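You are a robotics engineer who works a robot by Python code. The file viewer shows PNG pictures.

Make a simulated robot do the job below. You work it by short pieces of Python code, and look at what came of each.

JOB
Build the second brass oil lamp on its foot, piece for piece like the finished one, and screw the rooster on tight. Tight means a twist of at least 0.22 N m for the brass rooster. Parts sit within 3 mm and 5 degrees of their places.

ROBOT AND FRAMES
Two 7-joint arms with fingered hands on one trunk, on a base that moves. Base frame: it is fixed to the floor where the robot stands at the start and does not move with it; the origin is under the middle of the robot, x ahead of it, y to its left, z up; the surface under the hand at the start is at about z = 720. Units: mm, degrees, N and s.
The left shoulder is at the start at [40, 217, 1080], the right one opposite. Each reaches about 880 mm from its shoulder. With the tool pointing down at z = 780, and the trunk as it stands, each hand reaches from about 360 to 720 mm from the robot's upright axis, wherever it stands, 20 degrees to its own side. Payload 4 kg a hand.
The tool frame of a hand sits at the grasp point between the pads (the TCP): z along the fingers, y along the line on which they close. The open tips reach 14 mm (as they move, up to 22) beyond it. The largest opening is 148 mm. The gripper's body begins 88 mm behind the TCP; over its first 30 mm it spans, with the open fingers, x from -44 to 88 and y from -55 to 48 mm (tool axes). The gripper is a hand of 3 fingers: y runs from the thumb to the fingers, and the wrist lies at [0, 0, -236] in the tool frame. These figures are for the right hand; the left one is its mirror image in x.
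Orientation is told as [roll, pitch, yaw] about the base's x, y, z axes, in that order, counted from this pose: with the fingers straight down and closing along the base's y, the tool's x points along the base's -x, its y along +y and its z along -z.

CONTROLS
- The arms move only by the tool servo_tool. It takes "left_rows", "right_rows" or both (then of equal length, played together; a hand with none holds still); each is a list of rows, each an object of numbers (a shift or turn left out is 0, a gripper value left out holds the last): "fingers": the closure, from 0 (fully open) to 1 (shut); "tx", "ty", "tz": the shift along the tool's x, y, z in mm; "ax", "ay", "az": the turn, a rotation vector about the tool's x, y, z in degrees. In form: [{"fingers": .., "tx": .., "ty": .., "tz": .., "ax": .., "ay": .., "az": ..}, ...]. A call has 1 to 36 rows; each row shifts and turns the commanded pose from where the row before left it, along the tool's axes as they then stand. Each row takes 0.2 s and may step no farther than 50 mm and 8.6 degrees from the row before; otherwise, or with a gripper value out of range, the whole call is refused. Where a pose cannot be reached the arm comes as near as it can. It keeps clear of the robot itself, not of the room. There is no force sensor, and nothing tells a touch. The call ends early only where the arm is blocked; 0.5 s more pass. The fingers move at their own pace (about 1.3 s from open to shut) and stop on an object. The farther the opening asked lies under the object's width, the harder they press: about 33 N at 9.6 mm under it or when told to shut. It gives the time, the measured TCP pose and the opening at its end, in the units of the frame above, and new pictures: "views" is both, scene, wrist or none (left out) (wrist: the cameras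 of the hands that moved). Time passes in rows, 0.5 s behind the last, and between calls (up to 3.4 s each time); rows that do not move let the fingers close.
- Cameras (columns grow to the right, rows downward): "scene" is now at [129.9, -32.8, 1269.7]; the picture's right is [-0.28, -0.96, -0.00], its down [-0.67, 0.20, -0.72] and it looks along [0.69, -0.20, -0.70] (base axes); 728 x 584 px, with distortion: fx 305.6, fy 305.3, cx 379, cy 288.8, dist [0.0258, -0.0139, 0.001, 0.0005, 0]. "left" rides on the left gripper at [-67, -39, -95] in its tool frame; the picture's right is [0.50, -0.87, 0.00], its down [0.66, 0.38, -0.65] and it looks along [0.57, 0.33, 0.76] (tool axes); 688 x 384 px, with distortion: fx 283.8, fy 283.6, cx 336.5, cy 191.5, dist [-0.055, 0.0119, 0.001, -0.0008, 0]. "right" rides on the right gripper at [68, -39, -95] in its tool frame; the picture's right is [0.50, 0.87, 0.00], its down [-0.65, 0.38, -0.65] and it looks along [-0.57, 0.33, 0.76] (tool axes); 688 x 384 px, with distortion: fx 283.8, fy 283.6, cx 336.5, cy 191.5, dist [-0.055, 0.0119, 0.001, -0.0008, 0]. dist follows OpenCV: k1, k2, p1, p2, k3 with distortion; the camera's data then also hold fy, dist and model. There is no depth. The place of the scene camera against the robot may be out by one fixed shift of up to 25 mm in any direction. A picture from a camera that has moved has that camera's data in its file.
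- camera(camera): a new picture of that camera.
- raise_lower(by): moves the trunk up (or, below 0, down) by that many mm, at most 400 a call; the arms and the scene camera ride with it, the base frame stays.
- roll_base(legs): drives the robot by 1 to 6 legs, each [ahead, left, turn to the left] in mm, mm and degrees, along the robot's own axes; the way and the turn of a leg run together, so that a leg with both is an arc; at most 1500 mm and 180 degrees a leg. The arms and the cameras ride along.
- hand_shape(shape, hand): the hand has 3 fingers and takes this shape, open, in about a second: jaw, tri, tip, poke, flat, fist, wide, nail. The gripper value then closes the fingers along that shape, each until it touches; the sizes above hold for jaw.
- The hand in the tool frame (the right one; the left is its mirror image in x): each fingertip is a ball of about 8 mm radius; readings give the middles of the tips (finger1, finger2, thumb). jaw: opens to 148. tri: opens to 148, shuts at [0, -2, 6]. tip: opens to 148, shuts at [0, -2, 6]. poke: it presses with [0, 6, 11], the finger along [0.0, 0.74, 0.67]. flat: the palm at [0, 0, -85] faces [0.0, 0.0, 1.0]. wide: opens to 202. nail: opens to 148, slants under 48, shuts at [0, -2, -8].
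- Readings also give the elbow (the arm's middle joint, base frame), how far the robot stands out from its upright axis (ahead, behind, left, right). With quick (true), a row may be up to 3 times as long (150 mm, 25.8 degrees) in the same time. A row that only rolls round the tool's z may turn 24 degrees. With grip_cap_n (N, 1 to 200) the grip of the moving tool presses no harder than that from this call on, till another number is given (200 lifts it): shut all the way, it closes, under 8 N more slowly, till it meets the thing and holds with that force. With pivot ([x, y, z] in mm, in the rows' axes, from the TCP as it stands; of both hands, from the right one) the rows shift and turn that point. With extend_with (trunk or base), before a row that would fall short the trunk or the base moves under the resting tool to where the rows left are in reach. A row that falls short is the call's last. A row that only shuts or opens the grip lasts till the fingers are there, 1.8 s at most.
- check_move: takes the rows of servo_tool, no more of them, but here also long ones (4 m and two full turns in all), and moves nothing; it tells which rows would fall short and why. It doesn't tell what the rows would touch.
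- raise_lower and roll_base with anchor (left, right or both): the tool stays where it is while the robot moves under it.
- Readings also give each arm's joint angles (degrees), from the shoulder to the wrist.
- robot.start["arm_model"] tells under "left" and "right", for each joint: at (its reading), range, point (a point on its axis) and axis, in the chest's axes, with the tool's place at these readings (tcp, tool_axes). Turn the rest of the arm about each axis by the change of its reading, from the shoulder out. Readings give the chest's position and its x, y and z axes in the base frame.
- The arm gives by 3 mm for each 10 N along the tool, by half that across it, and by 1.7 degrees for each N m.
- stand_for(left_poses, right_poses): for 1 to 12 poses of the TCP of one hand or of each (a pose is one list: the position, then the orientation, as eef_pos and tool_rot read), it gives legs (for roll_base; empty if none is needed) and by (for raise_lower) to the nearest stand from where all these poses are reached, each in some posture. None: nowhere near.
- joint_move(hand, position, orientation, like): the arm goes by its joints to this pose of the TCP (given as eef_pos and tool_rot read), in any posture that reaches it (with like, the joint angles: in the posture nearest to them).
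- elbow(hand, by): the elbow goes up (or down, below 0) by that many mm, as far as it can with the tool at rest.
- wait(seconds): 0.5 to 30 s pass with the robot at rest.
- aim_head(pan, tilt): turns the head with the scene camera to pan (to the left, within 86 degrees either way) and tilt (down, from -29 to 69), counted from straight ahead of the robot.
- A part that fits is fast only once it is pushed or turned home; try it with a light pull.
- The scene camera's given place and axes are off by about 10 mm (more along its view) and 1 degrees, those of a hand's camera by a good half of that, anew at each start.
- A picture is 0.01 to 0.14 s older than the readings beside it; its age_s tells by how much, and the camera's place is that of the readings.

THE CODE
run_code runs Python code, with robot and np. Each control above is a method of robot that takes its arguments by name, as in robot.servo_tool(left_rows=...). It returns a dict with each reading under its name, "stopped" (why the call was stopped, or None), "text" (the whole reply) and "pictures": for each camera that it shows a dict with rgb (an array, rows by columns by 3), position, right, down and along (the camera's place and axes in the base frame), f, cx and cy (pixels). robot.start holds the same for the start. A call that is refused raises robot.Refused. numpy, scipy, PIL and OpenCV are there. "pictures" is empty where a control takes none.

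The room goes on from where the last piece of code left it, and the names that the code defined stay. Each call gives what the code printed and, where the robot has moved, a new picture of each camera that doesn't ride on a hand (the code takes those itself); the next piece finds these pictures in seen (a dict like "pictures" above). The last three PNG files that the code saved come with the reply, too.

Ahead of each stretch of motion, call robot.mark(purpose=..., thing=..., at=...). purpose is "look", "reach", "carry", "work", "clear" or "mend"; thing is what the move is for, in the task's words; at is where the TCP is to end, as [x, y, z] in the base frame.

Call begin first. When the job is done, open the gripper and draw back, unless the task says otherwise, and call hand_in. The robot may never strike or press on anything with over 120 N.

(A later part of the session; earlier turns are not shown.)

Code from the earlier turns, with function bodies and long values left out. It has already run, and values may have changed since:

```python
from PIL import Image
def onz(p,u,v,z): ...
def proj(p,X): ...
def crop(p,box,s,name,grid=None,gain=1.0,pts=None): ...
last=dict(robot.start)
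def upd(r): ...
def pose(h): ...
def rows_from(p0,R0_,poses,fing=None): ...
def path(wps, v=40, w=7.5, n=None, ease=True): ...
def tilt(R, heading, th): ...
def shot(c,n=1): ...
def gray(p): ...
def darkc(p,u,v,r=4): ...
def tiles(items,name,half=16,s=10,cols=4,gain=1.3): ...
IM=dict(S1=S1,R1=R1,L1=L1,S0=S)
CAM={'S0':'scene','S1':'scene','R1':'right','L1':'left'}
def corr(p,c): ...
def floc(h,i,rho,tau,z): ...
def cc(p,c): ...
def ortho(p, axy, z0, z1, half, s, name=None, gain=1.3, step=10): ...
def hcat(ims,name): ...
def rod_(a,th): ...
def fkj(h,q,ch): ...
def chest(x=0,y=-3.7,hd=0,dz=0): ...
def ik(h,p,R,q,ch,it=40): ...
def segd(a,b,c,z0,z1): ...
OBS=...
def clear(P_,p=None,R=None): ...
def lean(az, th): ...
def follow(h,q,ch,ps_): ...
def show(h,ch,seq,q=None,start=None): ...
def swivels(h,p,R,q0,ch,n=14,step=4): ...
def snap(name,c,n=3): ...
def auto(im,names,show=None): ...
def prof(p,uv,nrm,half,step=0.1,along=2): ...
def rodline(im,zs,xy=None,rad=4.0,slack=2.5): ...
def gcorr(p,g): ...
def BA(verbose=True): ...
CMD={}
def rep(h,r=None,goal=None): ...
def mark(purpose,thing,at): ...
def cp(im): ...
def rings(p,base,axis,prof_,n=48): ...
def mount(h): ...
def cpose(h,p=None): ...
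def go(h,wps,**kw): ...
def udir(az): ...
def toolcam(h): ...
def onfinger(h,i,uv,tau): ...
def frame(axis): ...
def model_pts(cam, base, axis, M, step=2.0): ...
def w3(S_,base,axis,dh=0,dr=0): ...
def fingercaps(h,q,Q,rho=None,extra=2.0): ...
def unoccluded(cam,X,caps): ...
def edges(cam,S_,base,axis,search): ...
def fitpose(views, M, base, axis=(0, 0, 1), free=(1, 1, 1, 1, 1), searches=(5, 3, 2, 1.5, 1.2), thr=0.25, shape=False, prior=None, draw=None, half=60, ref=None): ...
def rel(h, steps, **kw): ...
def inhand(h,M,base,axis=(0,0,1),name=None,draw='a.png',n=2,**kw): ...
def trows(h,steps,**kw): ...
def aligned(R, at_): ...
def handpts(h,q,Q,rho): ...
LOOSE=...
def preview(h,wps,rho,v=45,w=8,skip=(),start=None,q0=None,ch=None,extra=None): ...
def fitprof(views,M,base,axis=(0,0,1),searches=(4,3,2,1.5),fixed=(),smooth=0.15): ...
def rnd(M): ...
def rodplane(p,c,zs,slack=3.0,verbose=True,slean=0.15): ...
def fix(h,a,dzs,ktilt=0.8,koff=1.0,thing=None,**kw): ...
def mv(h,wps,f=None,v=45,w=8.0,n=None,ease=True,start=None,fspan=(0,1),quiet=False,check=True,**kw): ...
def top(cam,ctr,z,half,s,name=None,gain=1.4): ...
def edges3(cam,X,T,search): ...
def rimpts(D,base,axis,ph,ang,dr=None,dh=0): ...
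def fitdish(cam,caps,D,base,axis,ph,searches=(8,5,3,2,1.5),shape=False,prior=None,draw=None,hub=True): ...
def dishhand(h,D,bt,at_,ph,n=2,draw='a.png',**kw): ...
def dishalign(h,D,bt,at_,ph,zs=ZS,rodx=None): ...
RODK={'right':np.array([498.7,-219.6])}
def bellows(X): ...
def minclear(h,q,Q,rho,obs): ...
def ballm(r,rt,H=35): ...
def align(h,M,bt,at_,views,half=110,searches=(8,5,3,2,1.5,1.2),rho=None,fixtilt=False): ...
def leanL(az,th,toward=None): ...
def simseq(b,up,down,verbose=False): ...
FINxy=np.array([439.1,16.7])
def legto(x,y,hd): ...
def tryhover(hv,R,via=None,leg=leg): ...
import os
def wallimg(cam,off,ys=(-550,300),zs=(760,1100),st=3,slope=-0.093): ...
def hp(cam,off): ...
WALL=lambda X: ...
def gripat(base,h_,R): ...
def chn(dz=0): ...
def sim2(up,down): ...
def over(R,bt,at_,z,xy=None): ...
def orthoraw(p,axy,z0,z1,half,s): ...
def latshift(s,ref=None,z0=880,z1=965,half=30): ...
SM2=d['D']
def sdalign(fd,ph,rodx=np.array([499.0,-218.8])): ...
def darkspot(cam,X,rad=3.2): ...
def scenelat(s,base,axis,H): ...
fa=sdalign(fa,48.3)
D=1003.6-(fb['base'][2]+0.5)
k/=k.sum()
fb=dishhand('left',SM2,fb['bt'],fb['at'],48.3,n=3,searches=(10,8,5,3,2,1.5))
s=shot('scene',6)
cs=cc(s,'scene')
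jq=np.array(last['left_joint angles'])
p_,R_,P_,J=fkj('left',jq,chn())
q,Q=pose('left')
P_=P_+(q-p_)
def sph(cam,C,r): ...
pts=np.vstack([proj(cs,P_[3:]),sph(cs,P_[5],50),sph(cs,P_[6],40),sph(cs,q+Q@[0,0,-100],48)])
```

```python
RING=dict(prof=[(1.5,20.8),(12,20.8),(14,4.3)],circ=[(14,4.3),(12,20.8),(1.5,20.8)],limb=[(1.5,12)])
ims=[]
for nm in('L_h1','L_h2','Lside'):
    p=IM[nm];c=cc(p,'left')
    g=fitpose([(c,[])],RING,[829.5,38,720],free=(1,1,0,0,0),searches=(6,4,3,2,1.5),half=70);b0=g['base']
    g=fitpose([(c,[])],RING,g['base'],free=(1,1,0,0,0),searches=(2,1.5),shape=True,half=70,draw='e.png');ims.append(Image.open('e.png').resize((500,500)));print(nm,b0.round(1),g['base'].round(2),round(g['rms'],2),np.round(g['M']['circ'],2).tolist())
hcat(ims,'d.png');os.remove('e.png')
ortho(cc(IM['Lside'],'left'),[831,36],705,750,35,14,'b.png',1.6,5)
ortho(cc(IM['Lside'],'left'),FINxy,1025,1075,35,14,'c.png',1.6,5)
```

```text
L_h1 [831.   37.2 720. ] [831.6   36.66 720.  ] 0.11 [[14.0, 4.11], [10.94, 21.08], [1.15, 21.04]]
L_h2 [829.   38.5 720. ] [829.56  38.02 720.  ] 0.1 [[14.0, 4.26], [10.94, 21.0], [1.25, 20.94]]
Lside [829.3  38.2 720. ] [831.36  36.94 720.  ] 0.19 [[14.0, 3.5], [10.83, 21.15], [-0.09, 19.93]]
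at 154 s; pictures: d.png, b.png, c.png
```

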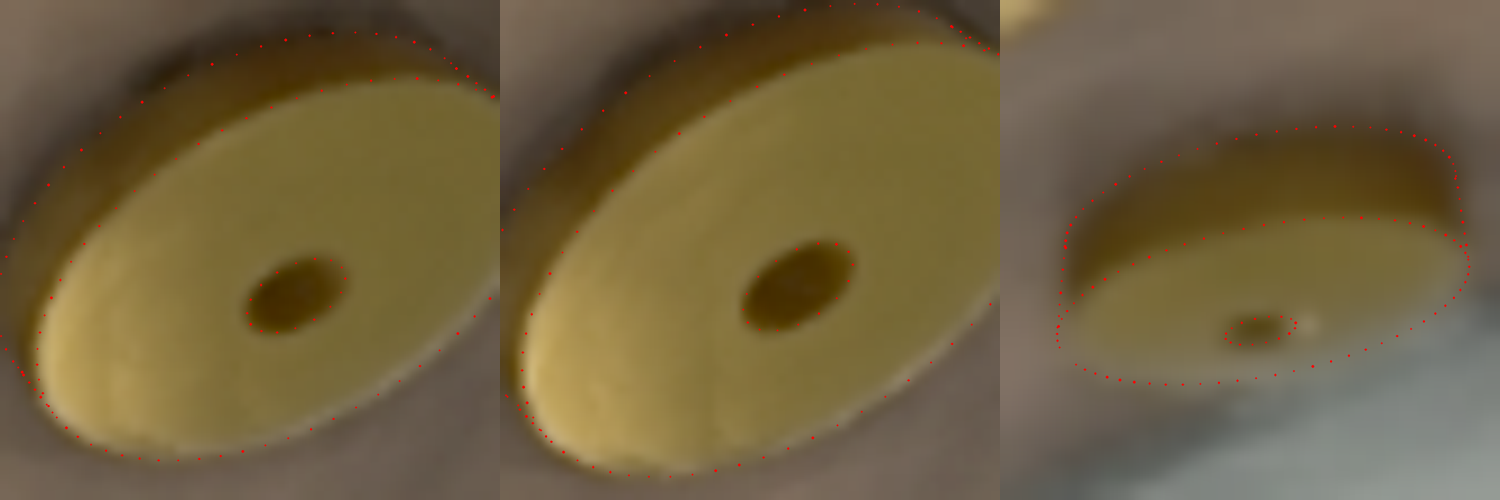

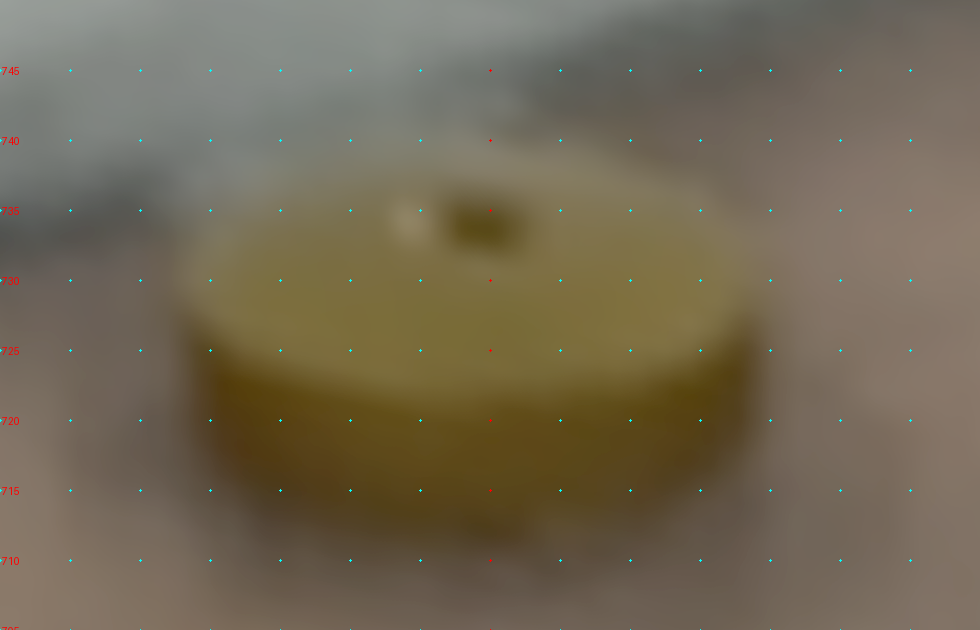

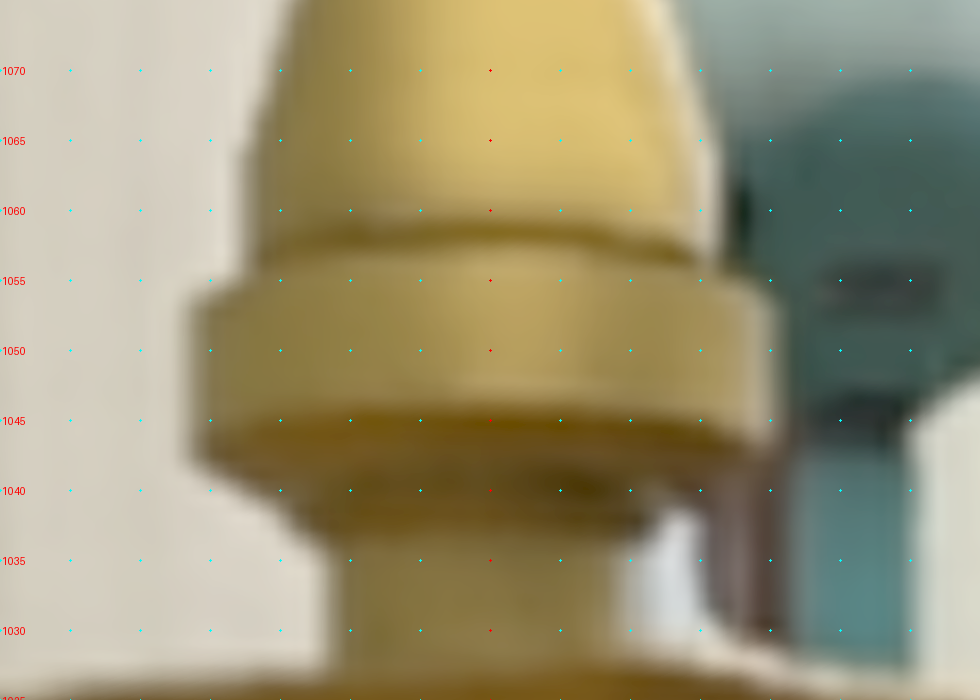

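```python
ims=[ortho(cc(IM[n],CAM[n]),FINxy,1020,1080,32,8,None,1.5,100) for n in('S_B0','S_h1','S_w','L1')]+[ortho(cc(fa['p'],'left'),FINxy,1020,1080,32,8,None,1.5,100),ortho(cc(IM['L2'],'left'),FINxy,1020,1080,32,8,None,1.5,100)]
W_,H_=ims[0].size;o=Image.new('RGB',(W_*3,H_*2))
for i,im in enumerate(ims): o.paste(im,((i%3)*W_,(i//3)*H_))
o.save('d.png')
```

```text
at 154 s; pictures: d.png
```

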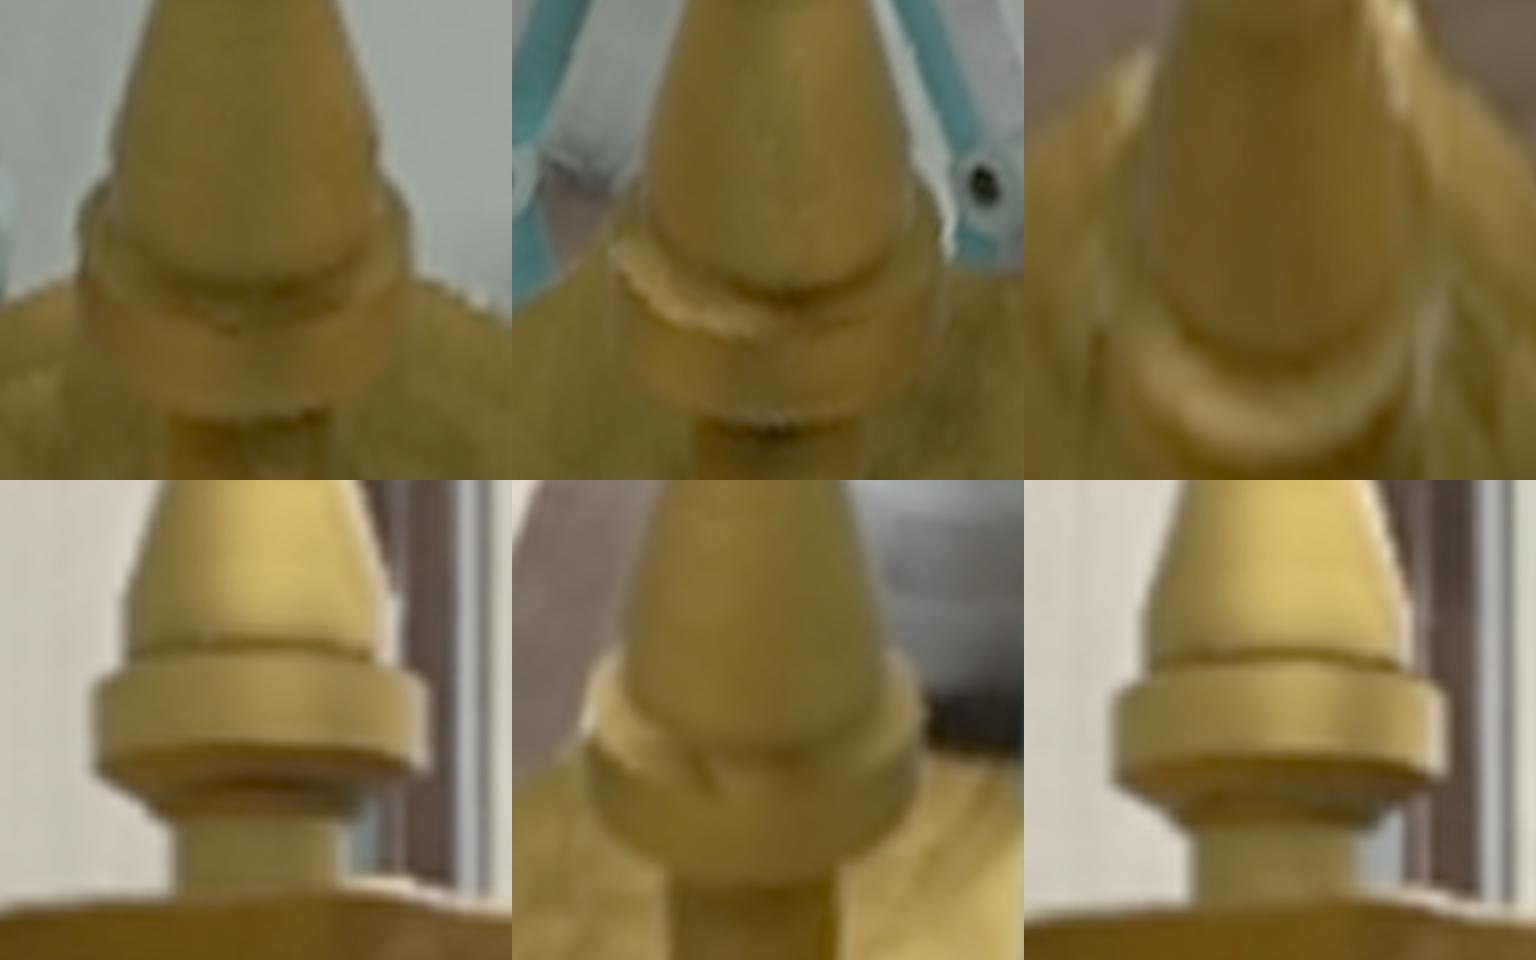

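```python
OBS['rod']+=[(RODK['left'],60,1002,1018),(RODK['left'],14,1002,1039)]
RG=np.array([830.5,37.3,720.]);RR=lean(185.3,3.5);GR=gripat(RG,9.0,RR);print(GR)
q,Q=cpose('left');jq=np.array(last['left_joint angles'])
def wallclear(h,q,Q,rho,P_=None):
    C=[(c,r-2) for c,r in fingercaps(h,q,Q,rho)]+[(q+Q@[0,0,z],48) for z in(-90,-110,-136)]+[(q+Q@[0,0,-236],54),(q+Q@[-70,-40,-100],26)]
    d=[WALL(c)[0]-r for c,r in C];return round(min(d[:-5]),1),np.round(d[-5:],1).tolist()
print('wall',wallclear('left',GR,RR,34))
for dn in(-250,-220,-180,-150):
    E=np.array([775,30,785-dn]);wps=[(q+[0,0,14],Q),(q+[0,25,30],Q),(q+[20,80,32],lean(-153,1)),(np.array([660,-50,1060.]),lean(-163,2)),(E,RR)]
    o=follow('left',jq,chn(),path([(q,Q)]+wps,ease=False));j=o[-1][0];print(dn,'out',min(clear(P_)['fin'] for _,_,P_ in o),round(max(e for _,e,_ in o)),j.round())
    ch=chn(dn);cur=fkj('left',j,ch)[:2];o=follow('left',j,ch,path([cur,(GR+[-2,0,28],RR),(GR,RR)],ease=False,v=20))
    print('    in',[min(clear(P_)[k] for _,_,P_ in o) for k in('fin','tube')],round(max(e for _,e,_ in o),1),o[-1][0].round(),o[-1][2][3].round())
```

```text
[830.13527477  37.26616546 734.98880879]
wall (np.float64(16.4), [11.9, 13.1, 14.7, 14.8, 74.5])
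-250 out 74 0 [  86.   88.  -92.   75. -123.  100. -146.]
    in [56, 63] 0.0 [  79.   80.  -93.   53. -111.   89. -157.] [ 598.  201. 1029.]
-220 out 74 0 [  83.   88.  -94.   75. -118.   93. -143.]
    in [58, 85] 0.0 [  75.   79.  -95.   50. -106.   83. -156.] [ 598.  192. 1049.]
-180 out 74 0 [  78.   86.  -96.   73. -113.   84. -140.]
    in [63, 113] 0.0 [  69.   75.  -97.   46.  -98.   76. -156.] [ 596.  176. 1071.]
-150 out 75 0 [  74.   84.  -98.   70. -108.   77. -138.]
    in [57, 131] 0.0 [  64.   72.  -98.   40.  -92.   72. -158.] [ 593.  161. 1084.]
at 154 s; pictures: none, as the robot has not moved
```

```python
E=np.array([785,33,995.]);wps=[(q+[0,2,20],Q),(q+[0,30,36],Q),(q+[22,82,38],lean(-153,1)),(np.array([660,-50,1055.]),lean(-163,2)),(E,RR)]
j=preview('left',wps,35,v=40)
ps=path([(q,Q)]+wps,6,2)
for p_,R_ in ps[:22:2]: print(p_.round(),minclear('left',p_,R_,35,{'rod':OBS['rod'][:1],'hub':OBS['rod'][-1:],'dish':OBS['rod'][-2:-1]}))
```

```text
0 [ 501. -218. 1050.] hand {'rod': 11} low 1034 arm {'fin': 67} q [  85   57  -84   96 -128  111  -74] e0
1 [ 501. -188. 1068.] hand {'rod': 17} low 1052 arm {} q [  86   61  -84  103 -127  113  -73] e0
2 [ 513. -153. 1070.] hand {'rod': 35} low 1054 arm {} q [  87   67  -85  108 -128  114  -76] e0
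3 [ 535. -124. 1070.] hand {'rod': 39} low 1053 arm {} q [  88   72  -86  110 -128  114  -82] e0
4 [ 565. -102. 1068.] hand {} low 1051 arm {} q [  88   76  -87  109 -128  113  -89] e0
5 [ 597.  -84. 1064.] hand {} low 1047 arm {} q [  88   79  -88  106 -128  111  -97] e0
6 [ 630.  -67. 1060.] hand {} low 1043 arm {} q [  88   82  -89  101 -128  110 -105] e0
7 [ 661.  -49. 1055.] hand {} low 1038 arm {} q [  88   84  -89   97 -127  108 -113] e0
8 [ 691.  -29. 1046.] hand {} low 1029 arm {} q [  87   86  -90   92 -126  106 -121] e0
9 [ 721.  -10. 1034.] hand {} low 1017 arm {} q [  86   87  -91   87 -124  102 -128] e0
10 [ 749.    8. 1019.] hand {} low 1001 arm {} q [  84   87  -92   81 -122   97 -135] e0
11 [ 776.   27. 1001.] hand {} low 984 arm {} q [  82   87  -94   74 -118   92 -142] e0
12 [785.  33. 995.] hand {} low 977 arm {} q [  81   87  -94   71 -116   90 -145] e0
[ 501. -220. 1035.] {'rod': 17, 'hub': 10, 'dish': 0, 'bel': 343, 'which': -43}
[ 501. -219. 1047.] {'rod': 20, 'hub': 10, 'dish': 12, 'bel': 346, 'which': -44}
[ 501. -214. 1057.] {'rod': 18, 'hub': 12, 'dish': 23, 'bel': 347, 'which': -45}
[ 501. -204. 1064.] {'rod': 15, 'hub': 14, 'dish': 29, 'bel': 344, 'which': -46}
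[ 501. -193. 1067.] {'rod': 15, 'hub': 18, 'dish': 33, 'bel': 341, 'which': -46}
[ 502. -181. 1069.] {'rod': 20, 'hub': 21, 'dish': 34, 'bel': 336, 'which': -34}
[ 505. -170. 1069.] {'rod': 26, 'hub': 25, 'dish': 35, 'bel': 333, 'which': -34}
[ 510. -159. 1070.] {'rod': 32, 'hub': 31, 'dish': 36, 'bel': 332, 'which': -34}
[ 516. -149. 1070.] {'rod': 38, 'hub': 38, 'dish': 36, 'bel': 331, 'which': -33}
[ 522. -139. 1070.] {'rod': 44, 'hub': 46, 'dish': 36, 'bel': 332, 'which': -31}
[ 530. -129. 1070.] {'rod': 46, 'hub': 54, 'dish': 37, 'bel': 334, 'which': -30}
at 154 s; pictures: none, as the robot has not moved
```

```python
mark('reach','ring-shaped piece of the lamp',GR)
r=go('left',wps,f=0.61,v=40)
r=upd(robot.raise_lower(by=-210));rep('left',r)
RING=dict(prof=[(1.2,21),(11,21),(14,4.3)],circ=[(14,4.2),(11,21),(1.2,21)],limb=[(1.2,11)])
fr=inhand('left',RING,RG,free=(1,1,1,0,0),searches=(14,10,6,4,3,2,1.5),n=4,half=70);IM['L_r1']=fr['p'];CAM['L_r1']='left'
Image.fromarray(fr['p']['rgb']).resize((1376,768),Image.LANCZOS).save('l.png')
```

```text
t 157.4 stop None left [ 783.    33.1 1000.3] [3.4, 0.0, -84.8] open 56.6 tips [[-31.6, 17.6, 5.4], [31.7, 17.7, 6.6], [0.7, -35.9, 6.4]] q [78.4, 87.3, -90.5, 72.0, -116.8, 91.3, -145.2] elb [593.6, 241.8, 1287.5] chest [14.7, 140.9, 1300.4]
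  cam-pose [783.4  34.1 999.3] err [-1.6  1.1  4.3] [-0.13  0.14 -0.14]
t 160.5 stop None left [781.8  33.2 790.3] [3.5, -0.2, -84.7] open 56.6 tips [[-31.6, 17.6, 5.4], [31.7, 17.7, 6.6], [0.7, -35.9, 6.4]] q [83.8, 87.3, -95.9, 72.1, -116.6, 91.4, -145.2] elb [587.5, 243.7, 1078.1] chest [14.7, 140.8, 1089.5]
base [832.96  39.72 720.68] tilt [0. 0.] in tool [ 1.42 45.83 72.68] [-0.0023  0.0581 -0.9983] sd [0.21 0.27 0.47] rms 0.18 [66]
at 160 s; pictures: scene, a.png, l.png
```

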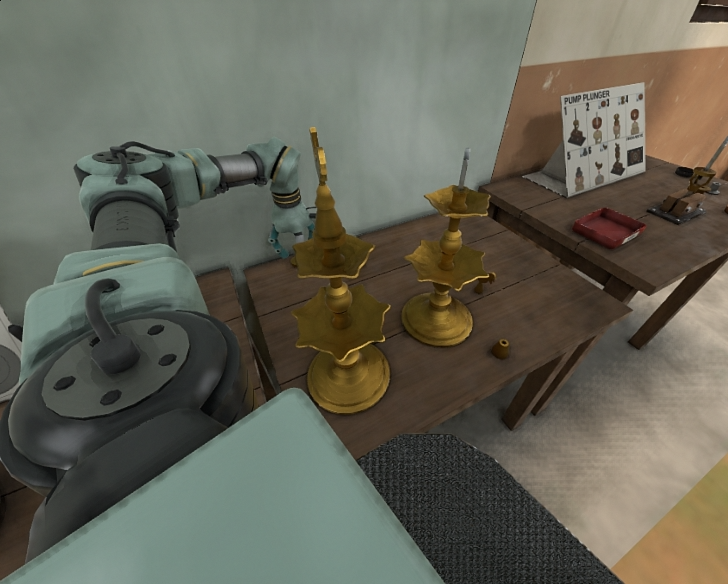

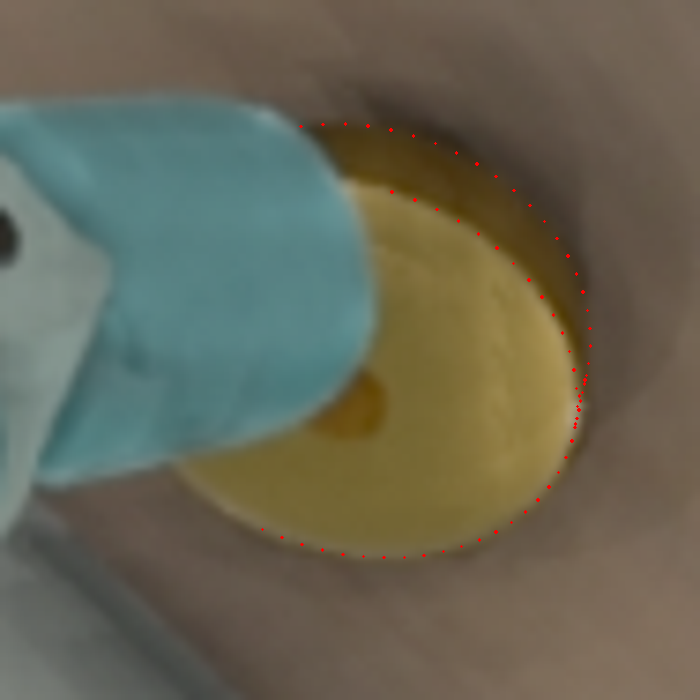

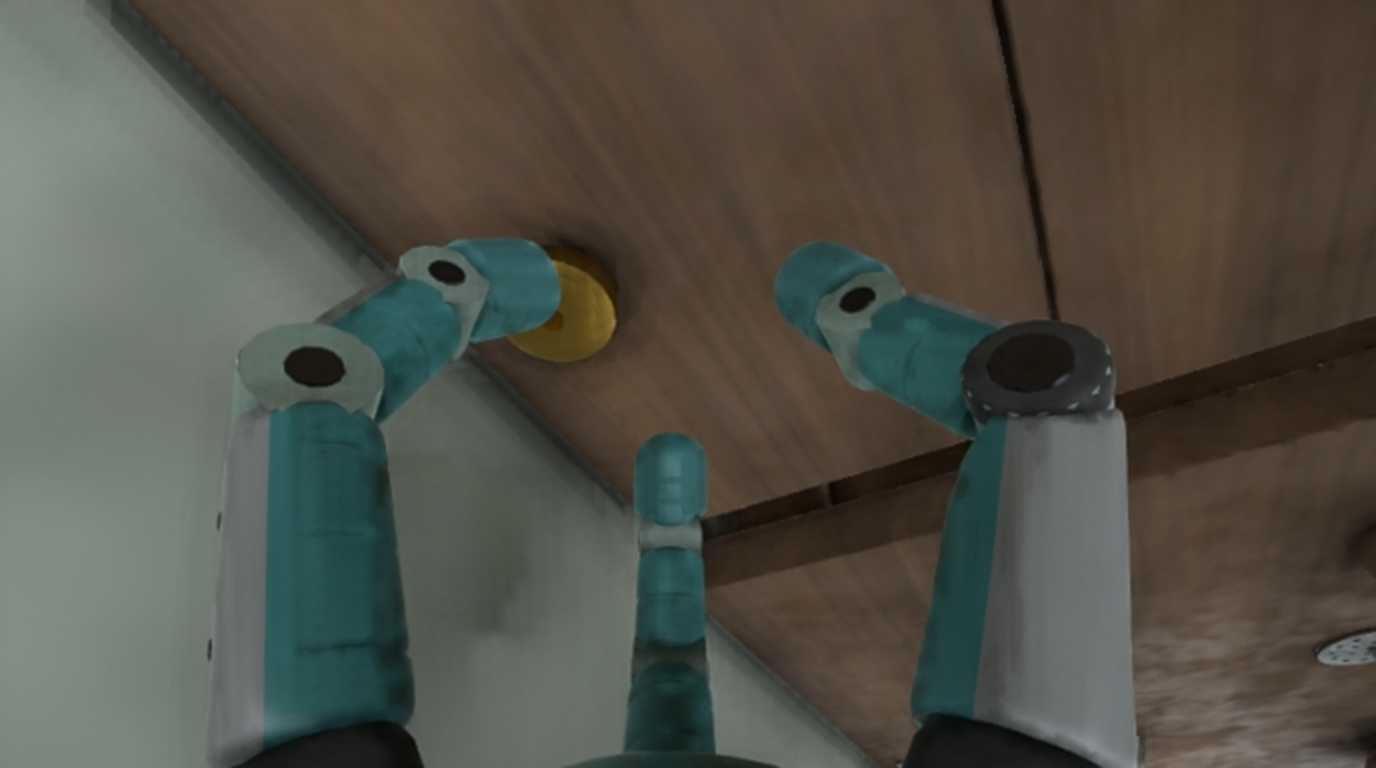

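```python
c=cc(fr['p'],'left');ed=np.array([onz(c,u/2,v/2,720) for u,v in[(200,72),(300,180),(380,258),(520,398),(600,480)]]);print(ed.round(1),WALL(ed).round(1))
q,Q=cpose('left',fr['p']);RG=np.array([832,38.6,720.]);GR=gripat(RG,9.0,RR);pre=GR+[-1.5,0,22]
print(wallclear('left',pre,RR,36))
mark('reach','ring-shaped piece of the lamp',GR)
r=go('left',[(np.array([815,37,772.]),RR),(pre,RR)],v=18)
fr=inhand('left',RING,RG,free=(1,1,1,0,0),searches=(14,10,6,4,3,2,1.5),n=4,half=70);IM['L_r2']=fr['p'];CAM['L_r2']='left'
Image.fromarray(fr['p']['rgb']).resize((1376,768),Image.LANCZOS).save('l.png')
```

```text
[[888.4 -67.6 720. ]
 [887.1 -31.4 720. ]
 [883.3   1.3 720. ]
 [876.5  77.  720. ]
 [872.4 137.4 720. ]] [6.1 4.1 4.8 4.5 3.1]
(np.float64(15.8), [11.8, 13.0, 14.6, 14.7, 74.3])
t 161.9 stop None left [831.1  38.7 757.7] [3.8, 0.1, -85.0] open 56.6 tips [[-31.6, 17.6, 5.4], [31.7, 17.7, 6.6], [0.7, -35.9, 6.4]] q [77.7, 79.8, -96.8, 52.1, -107.3, 84.5, -155.7] elb [595.5, 199.0, 1061.3] chest [14.7, 140.8, 1089.7]
  cam-pose [830.9  38.  755.5] err [ 0.8 -0.6 -1.5] [ 0.16 -0.32 -0.16]
base [832.99  38.36 719.74] tilt [0. 0.] in tool [ 0.09 -0.31 35.79] [ 0.0023  0.0669 -0.9978] sd [0.05 0.07 0.13] rms 0.16 [123]
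at 162 s; pictures: scene, a.png, l.png
```

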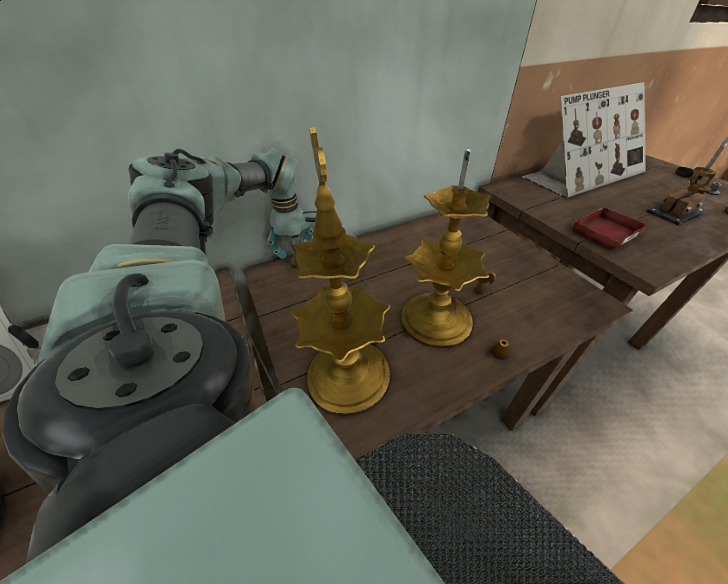

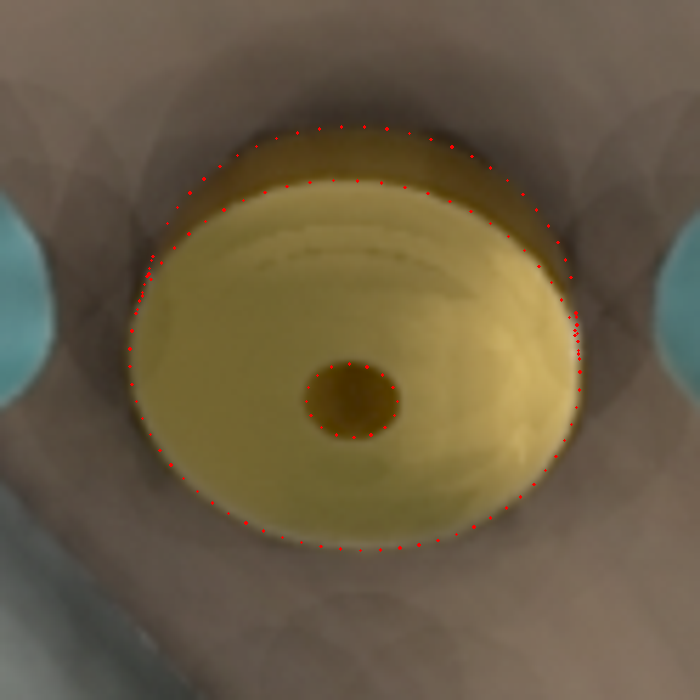

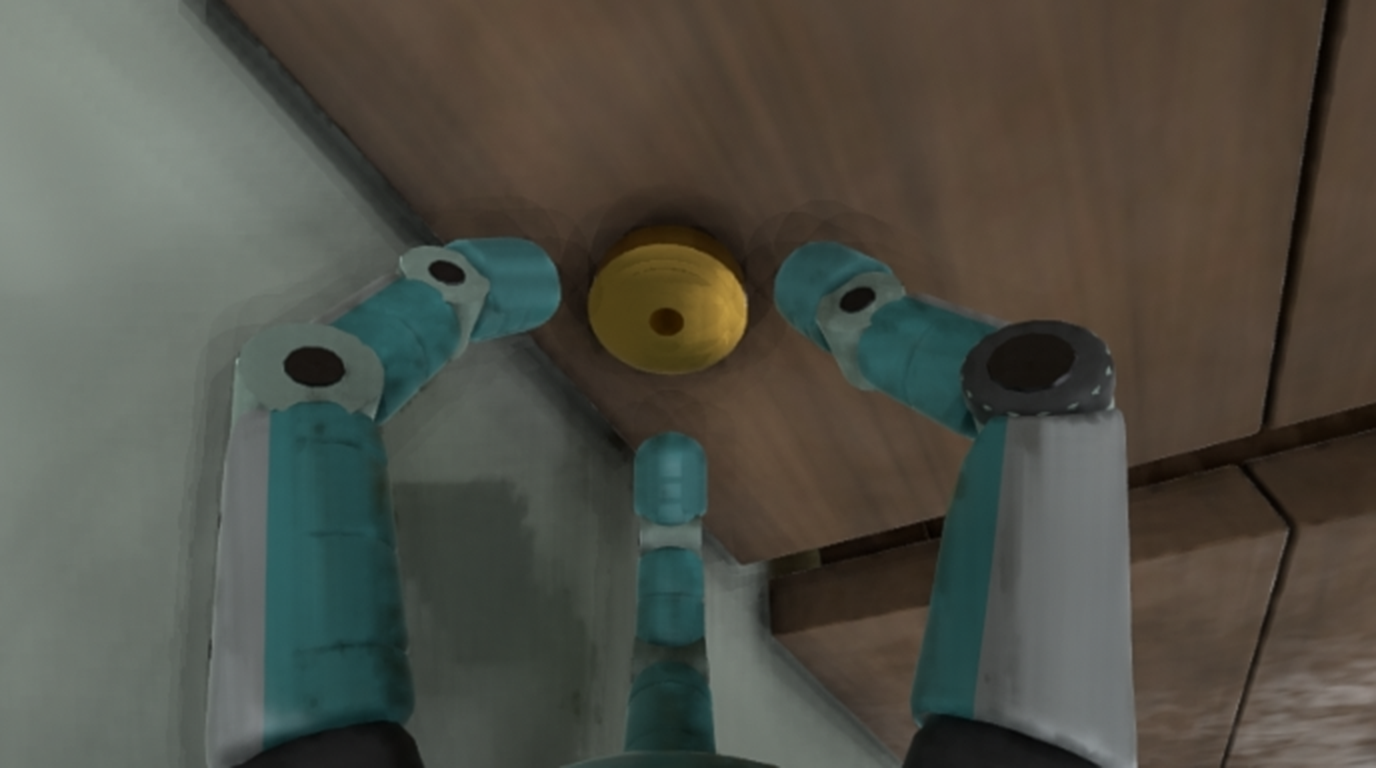

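```python
q,Q=cpose('left',fr['p']);R2=lean(185.3,1.8);b=fr['base']
tgt=b-R2@np.array([0,-0.6,15.3])
print(tgt,wallclear('left',tgt,R2,33))
ps=path([(q,Q),(tgt,R2)],n=4,ease=False);ps=[(q+(tgt-q)*u,R) for u,(_,R) in zip((0.35,0.7,0.92,1.0),ps)]
mark('reach','ring-shaped piece of the lamp',tgt)
r=upd(robot.servo_tool(left_rows=rows_from(q,Q,ps,[0.61,0.62,0.63,0.64])));CMD['left']=0.64;rep('left',r)
fr=inhand('left',RING,b,free=(1,1,1,0,0),searches=(10,6,4,3,2,1.5),n=3,half=70)
Image.fromarray(fr['p']['rgb']).resize((1376,768),Image.LANCZOS).save('l.png')
```

```text
[833.10814788  38.36838073 735.05230133] (np.float64(12.5), [6.2, 6.8, 7.6, 4.8, 68.5])
t 163.2 stop None left [831.9  37.  737.1] [1.7, 0.2, -84.5] open 52.6 tips [[-30.8, 16.4, 6.1], [29.2, 16.6, 6.1], [0.3, -35.0, 6.7]] q [73.8, 76.3, -96.5, 44.5, -101.7, 83.5, -160.3] elb [597.8, 178.2, 1055.1] chest [14.8, 140.6, 1089.7]
base [831.98  37.67 720.37] tilt [0. 0.] in tool [ 1.26 -0.57 15.52] [ 0.0012  0.0302 -0.9995] sd [0.04 0.07 0.11] rms 0.17 [120]
at 163 s; pictures: scene, a.png, l.png
```

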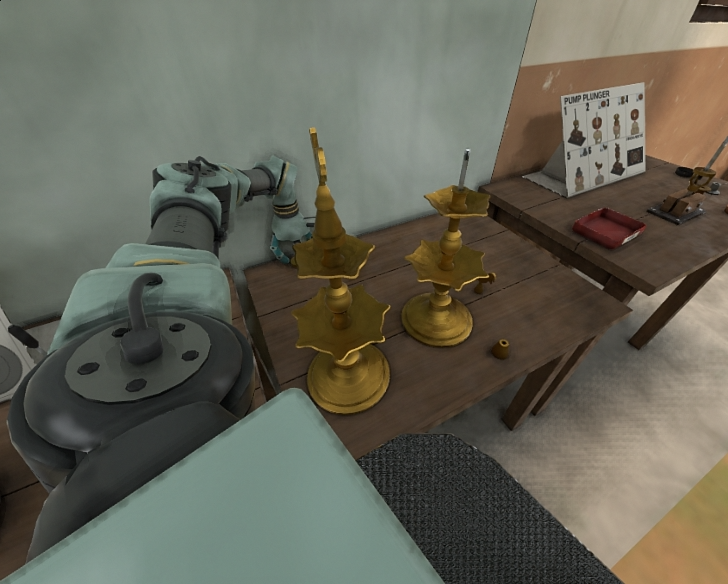

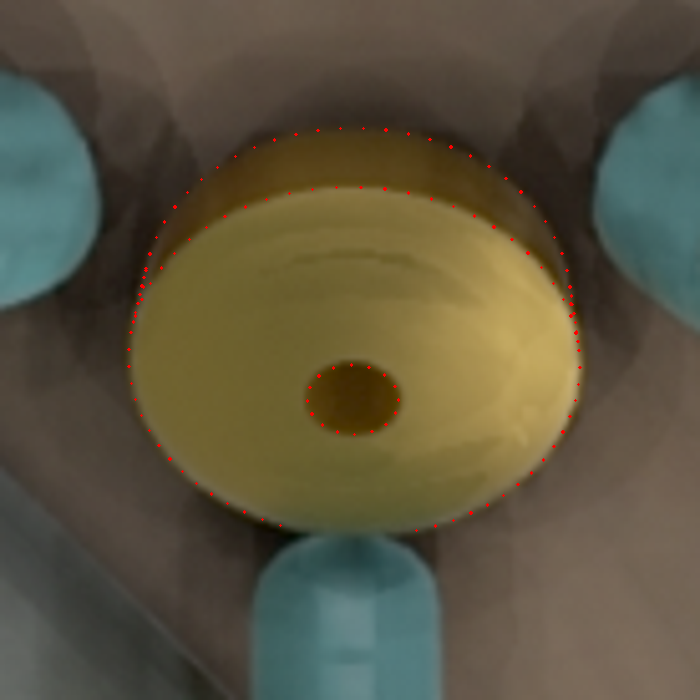

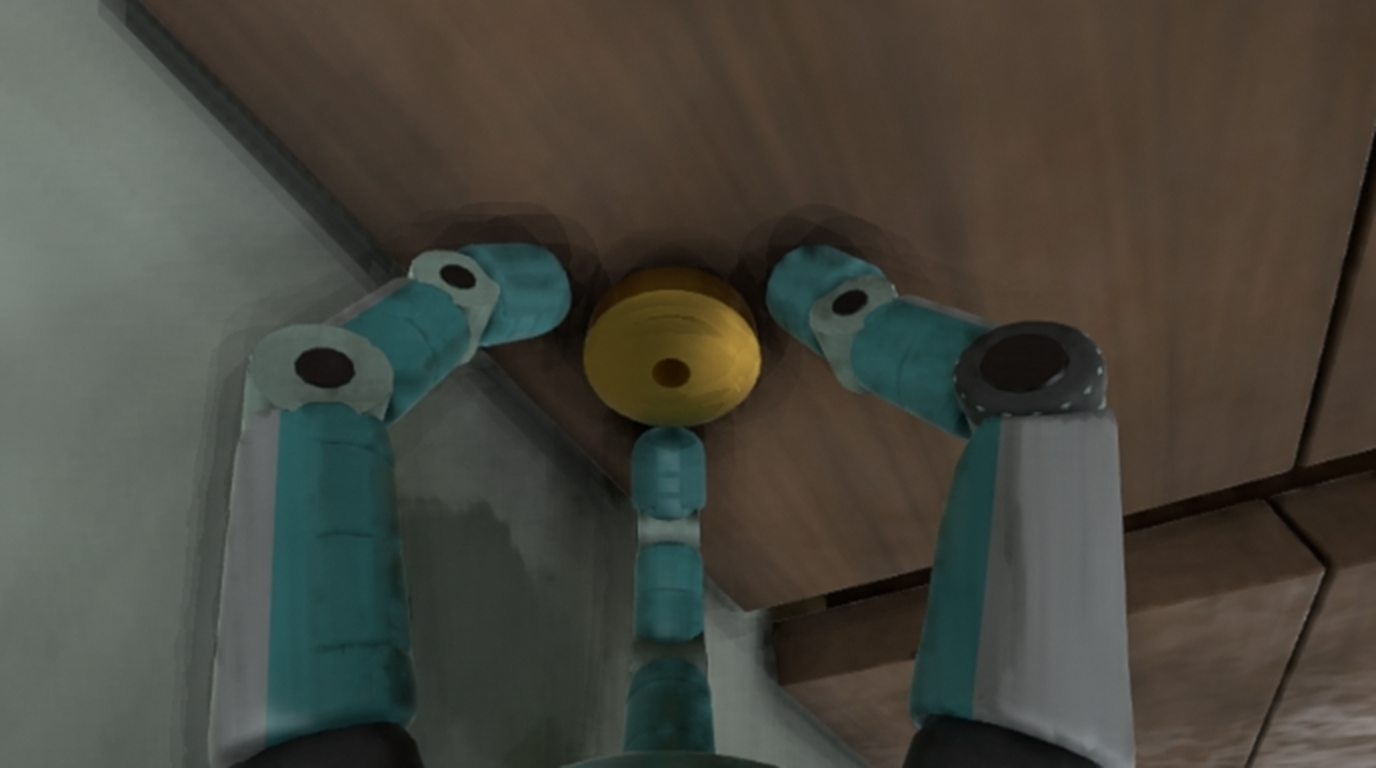

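```python
r=trows('left',[((0.8,0,3),0.66),((0,0,2),0.675)])
fr=inhand('left',RING,fr['base'],free=(1,1,1,0,0),searches=(8,6,4,3,2,1.5),n=3,half=70)
```

```text
t 164.2 stop None left [831.4  39.  734.1] [1.7, 0.1, -84.5] open 46.3 tips [[-28.1, 15.6, 6.1], [26.4, 15.5, 5.9], [-0.3, -29.3, 4.9]] q [73.2, 76.3, -96.4, 44.3, -101.1, 83.1, -160.4] elb [595.2, 176.6, 1050.6] chest [14.5, 140.8, 1090.1]
base [831.19  38.5  720.53] tilt [0. 0.] in tool [ 0.43 -0.86 13.61] [-0.0014  0.0286 -0.9996] sd [0.05 0.08 0.12] rms 0.19 [95]
at 164 s; pictures: scene, a.png
```

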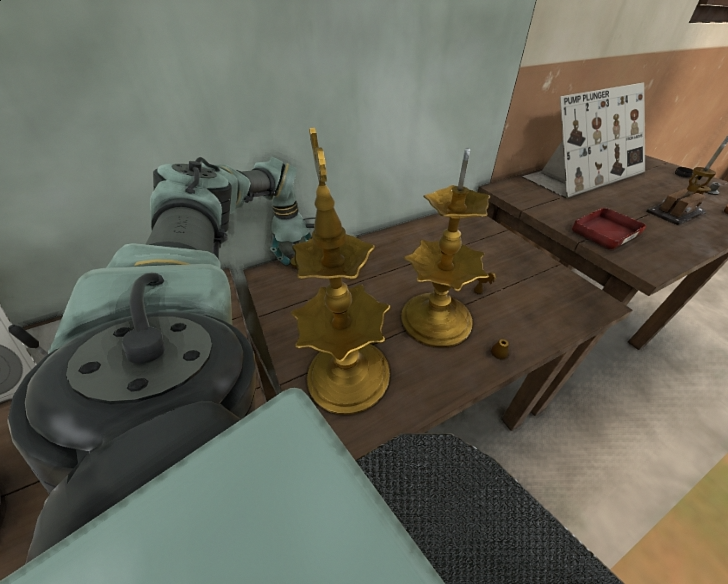

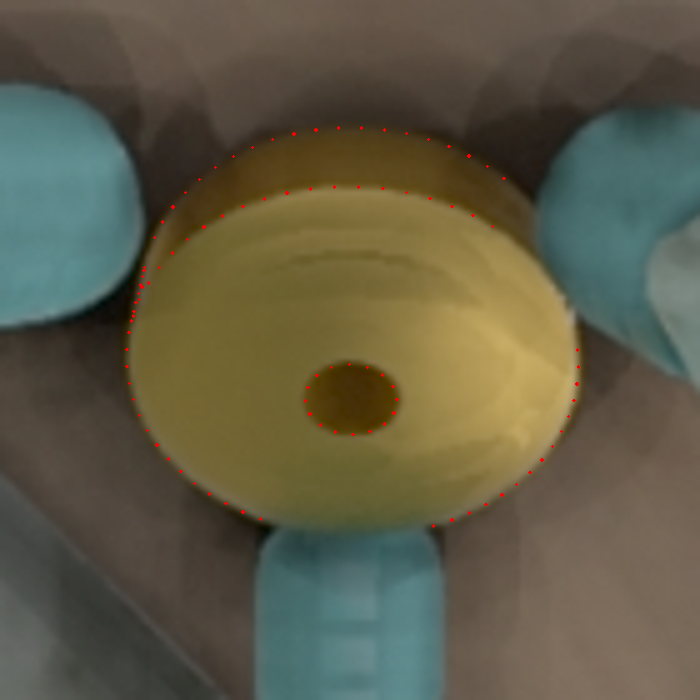

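```python
r=trows('left',[((0,0,0),1.0)],grip_cap_n=8)
r=trows('left',[((0,0,0),1.0)],grip_cap_n=14)
fr=inhand('left',RING,fr['base'],searches=(8,6,4,3,2,1.5),n=3,half=70,draw='b.png')
if abs(fr['bt'][2]-13.6)<1.5:
    q,Q=cpose('left');mark('carry','ring-shaped piece of the lamp',q+[-4,0,12])
    r=rel('left',[((0,0,3),None),((-1,0,5),None),((-3,0,6),None)])
    q,Q=cpose('left');fr=inhand('left',RING,q+Q@fr['bt'],Q@fr['at'],searches=(10,8,6,4,3,2,1.5),n=3,half=70)
Image.fromarray(fr['p']['rgb']).resize((1376,768),Image.LANCZOS).save('l.png')
```

```text
t 165.2 stop None left [830.3  37.2 735.7] [1.5, -0.1, -84.4] open 40.7 tips [[-23.0, 12.5, 5.6], [22.6, 13.3, 6.1], [0.7, -27.9, 5.3]] q [73.2, 76.3, -96.4, 44.3, -101.0, 83.2, -160.5] elb [596.6, 179.3, 1050.6] chest [14.4, 140.9, 1090.1]
t 165.6 stop None left [830.1  37.2 735.5] [1.4, 0.0, -84.5] open 40.7 tips [[-21.9, 11.8, 5.1], [20.8, 12.0, 4.5], [0.7, -27.9, 5.3]] q [73.1, 76.3, -96.4, 44.2, -101.0, 83.3, -160.6] elb [596.6, 179.3, 1050.6] chest [14.4, 140.9, 1090.1]
base [827.65  39.   719.61] tilt [-0.82 -0.27] in tool [ 0.46 -1.61 13.54] [-0.0036  0.0104 -0.9999] sd [0.09 0.16 0.18 0.28 0.26] rms 0.11 [65]
t 166.6 stop None left [828.6  37.3 743.8] [1.8, 0.1, -84.5] open 40.2 tips [[-23.5, 12.7, 6.1], [20.8, 12.0, 4.5], [0.7, -27.9, 5.3]] q [75.3, 78.0, -96.5, 48.2, -103.9, 84.5, -158.4] elb [597.6, 188.7, 1060.5] chest [15.5, 141.1, 1090.7]
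  cam-pose [828.1  38.3 744.9] moved [-0.9 -0.3 11.7]
base [826.76  38.28 731.4 ] tilt [-1.14 -0.25] in tool [ 0.06 -1.75 13.44] [-7.000e-04  1.090e-02 -9.999e-01] sd [0.08 0.14 0.16 0.28 0.25] rms 0.10 [67]
at 167 s; pictures: scene, b.png, a.png, l.png
```

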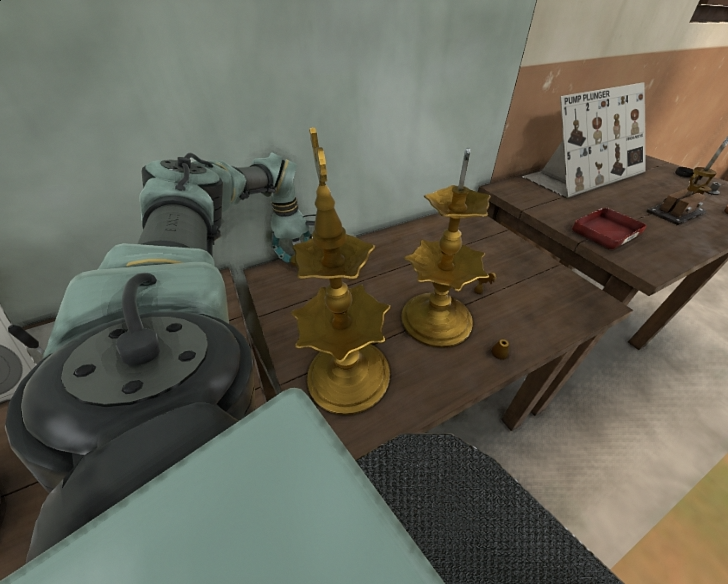

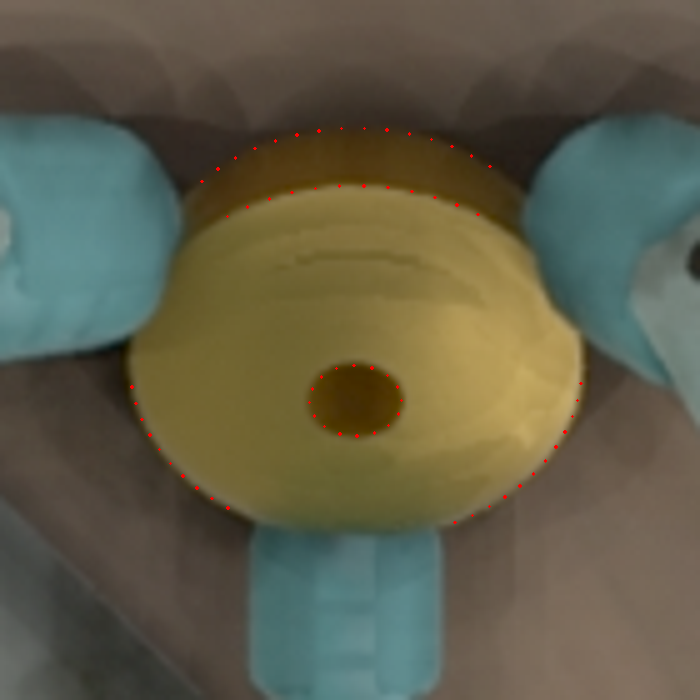

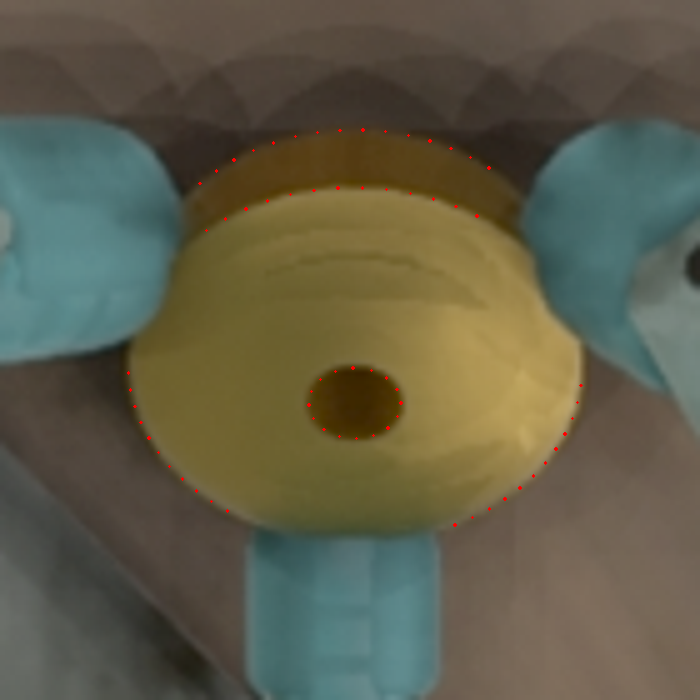

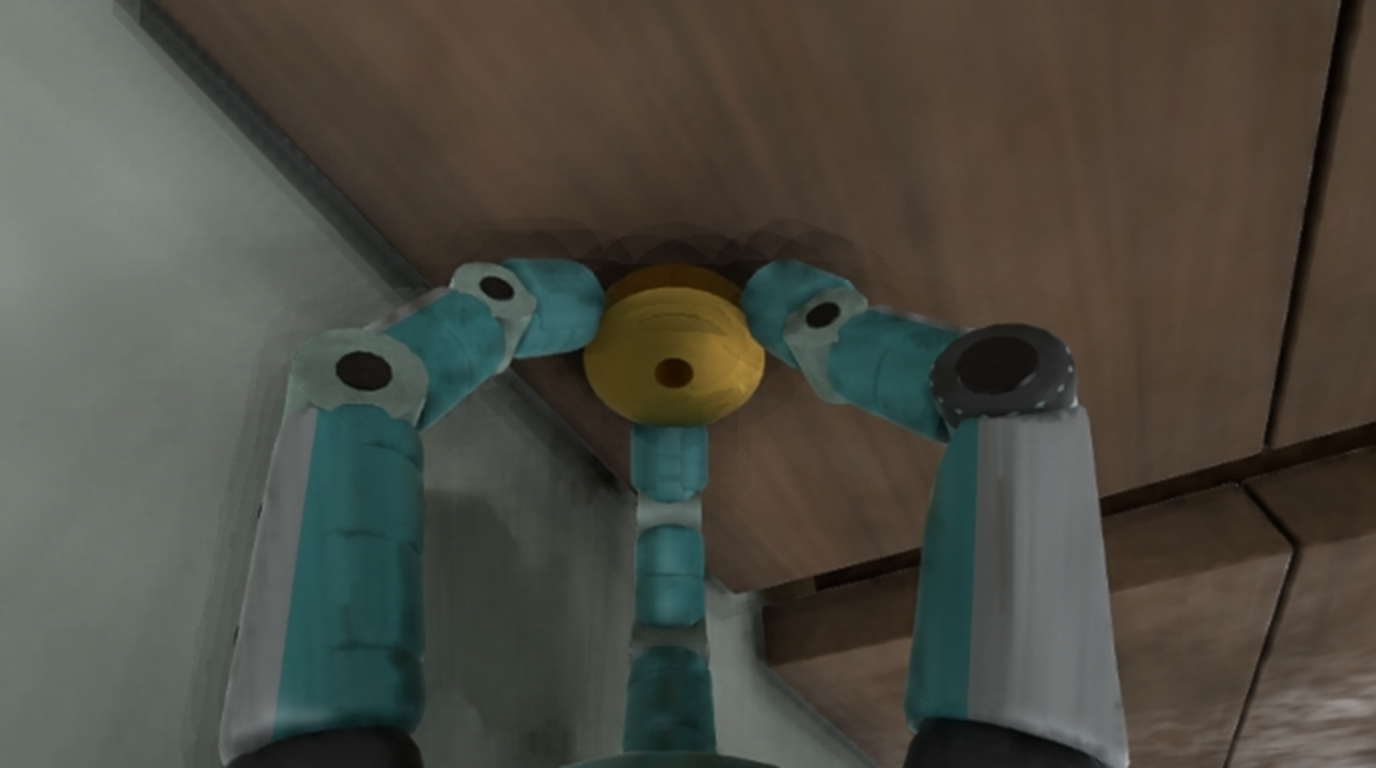

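```python
q,Q=cpose('left');E=np.array([765,0,790.])
mark('carry','ring-shaped piece of the lamp',E)
r=go('left',[(q+[-22,-10,20],Q),(E,lean(185.3,1.2))],v=22)
q,Q=cpose('left');f1=inhand('left',RING,q+Q@fr['bt'],Q@fr['at'],searches=(10,8,6,4,3,2,1.5),n=3,half=70,draw='b.png')
if abs(f1['bt'][2]-13.5)<0.6:
    mark('carry','ring-shaped piece of the lamp',q+[0,0,190])
    r=upd(robot.raise_lower(by=190));rep('left',r)
    q,Q=cpose('left');f1=inhand('left',RING,q+Q@f1['bt'],Q@f1['at'],searches=(10,8,6,4,3,2,1.5),n=3,half=70)
    W=over(lean(190,0),f1['bt'],f1['at'],1116,np.array([500,-219.]));LOOSE.pop('ring',None)
    wps=[(np.array([690,-85,1075.]),lean(187,0)),(np.array([590,-170,1132.]),lean(189,0)),W]
    j=preview('left',wps,27,v=40)
```

```text
t 168.4 stop None left [ 7.670e+02 -5.000e-01  7.904e+02] [1.1, -0.4, -84.4] open 40.2 tips [[-21.7, 12.3, 5.3], [22.7, 12.0, 5.4], [0.7, -27.9, 5.3]] q [82.7, 84.0, -94.1, 71.9, -115.9, 93.3, -143.0] elb [592.6, 224.0, 1077.3] chest [15.6, 141.1, 1090.7]
  cam-pose [766.5   2.4 789.7] err [ 1.5  2.4 -0.3] [-0.4   0.07  0.26]
base [765.04   2.99 775.31] tilt [-0.17 -0.14] in tool [ 0.84 -1.71 14.36] [-0.009   0.0159 -0.9998] sd [0.09 0.15 0.18 0.35 0.25] rms 0.11 [66]
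at 168 s; pictures: scene, b.png
```

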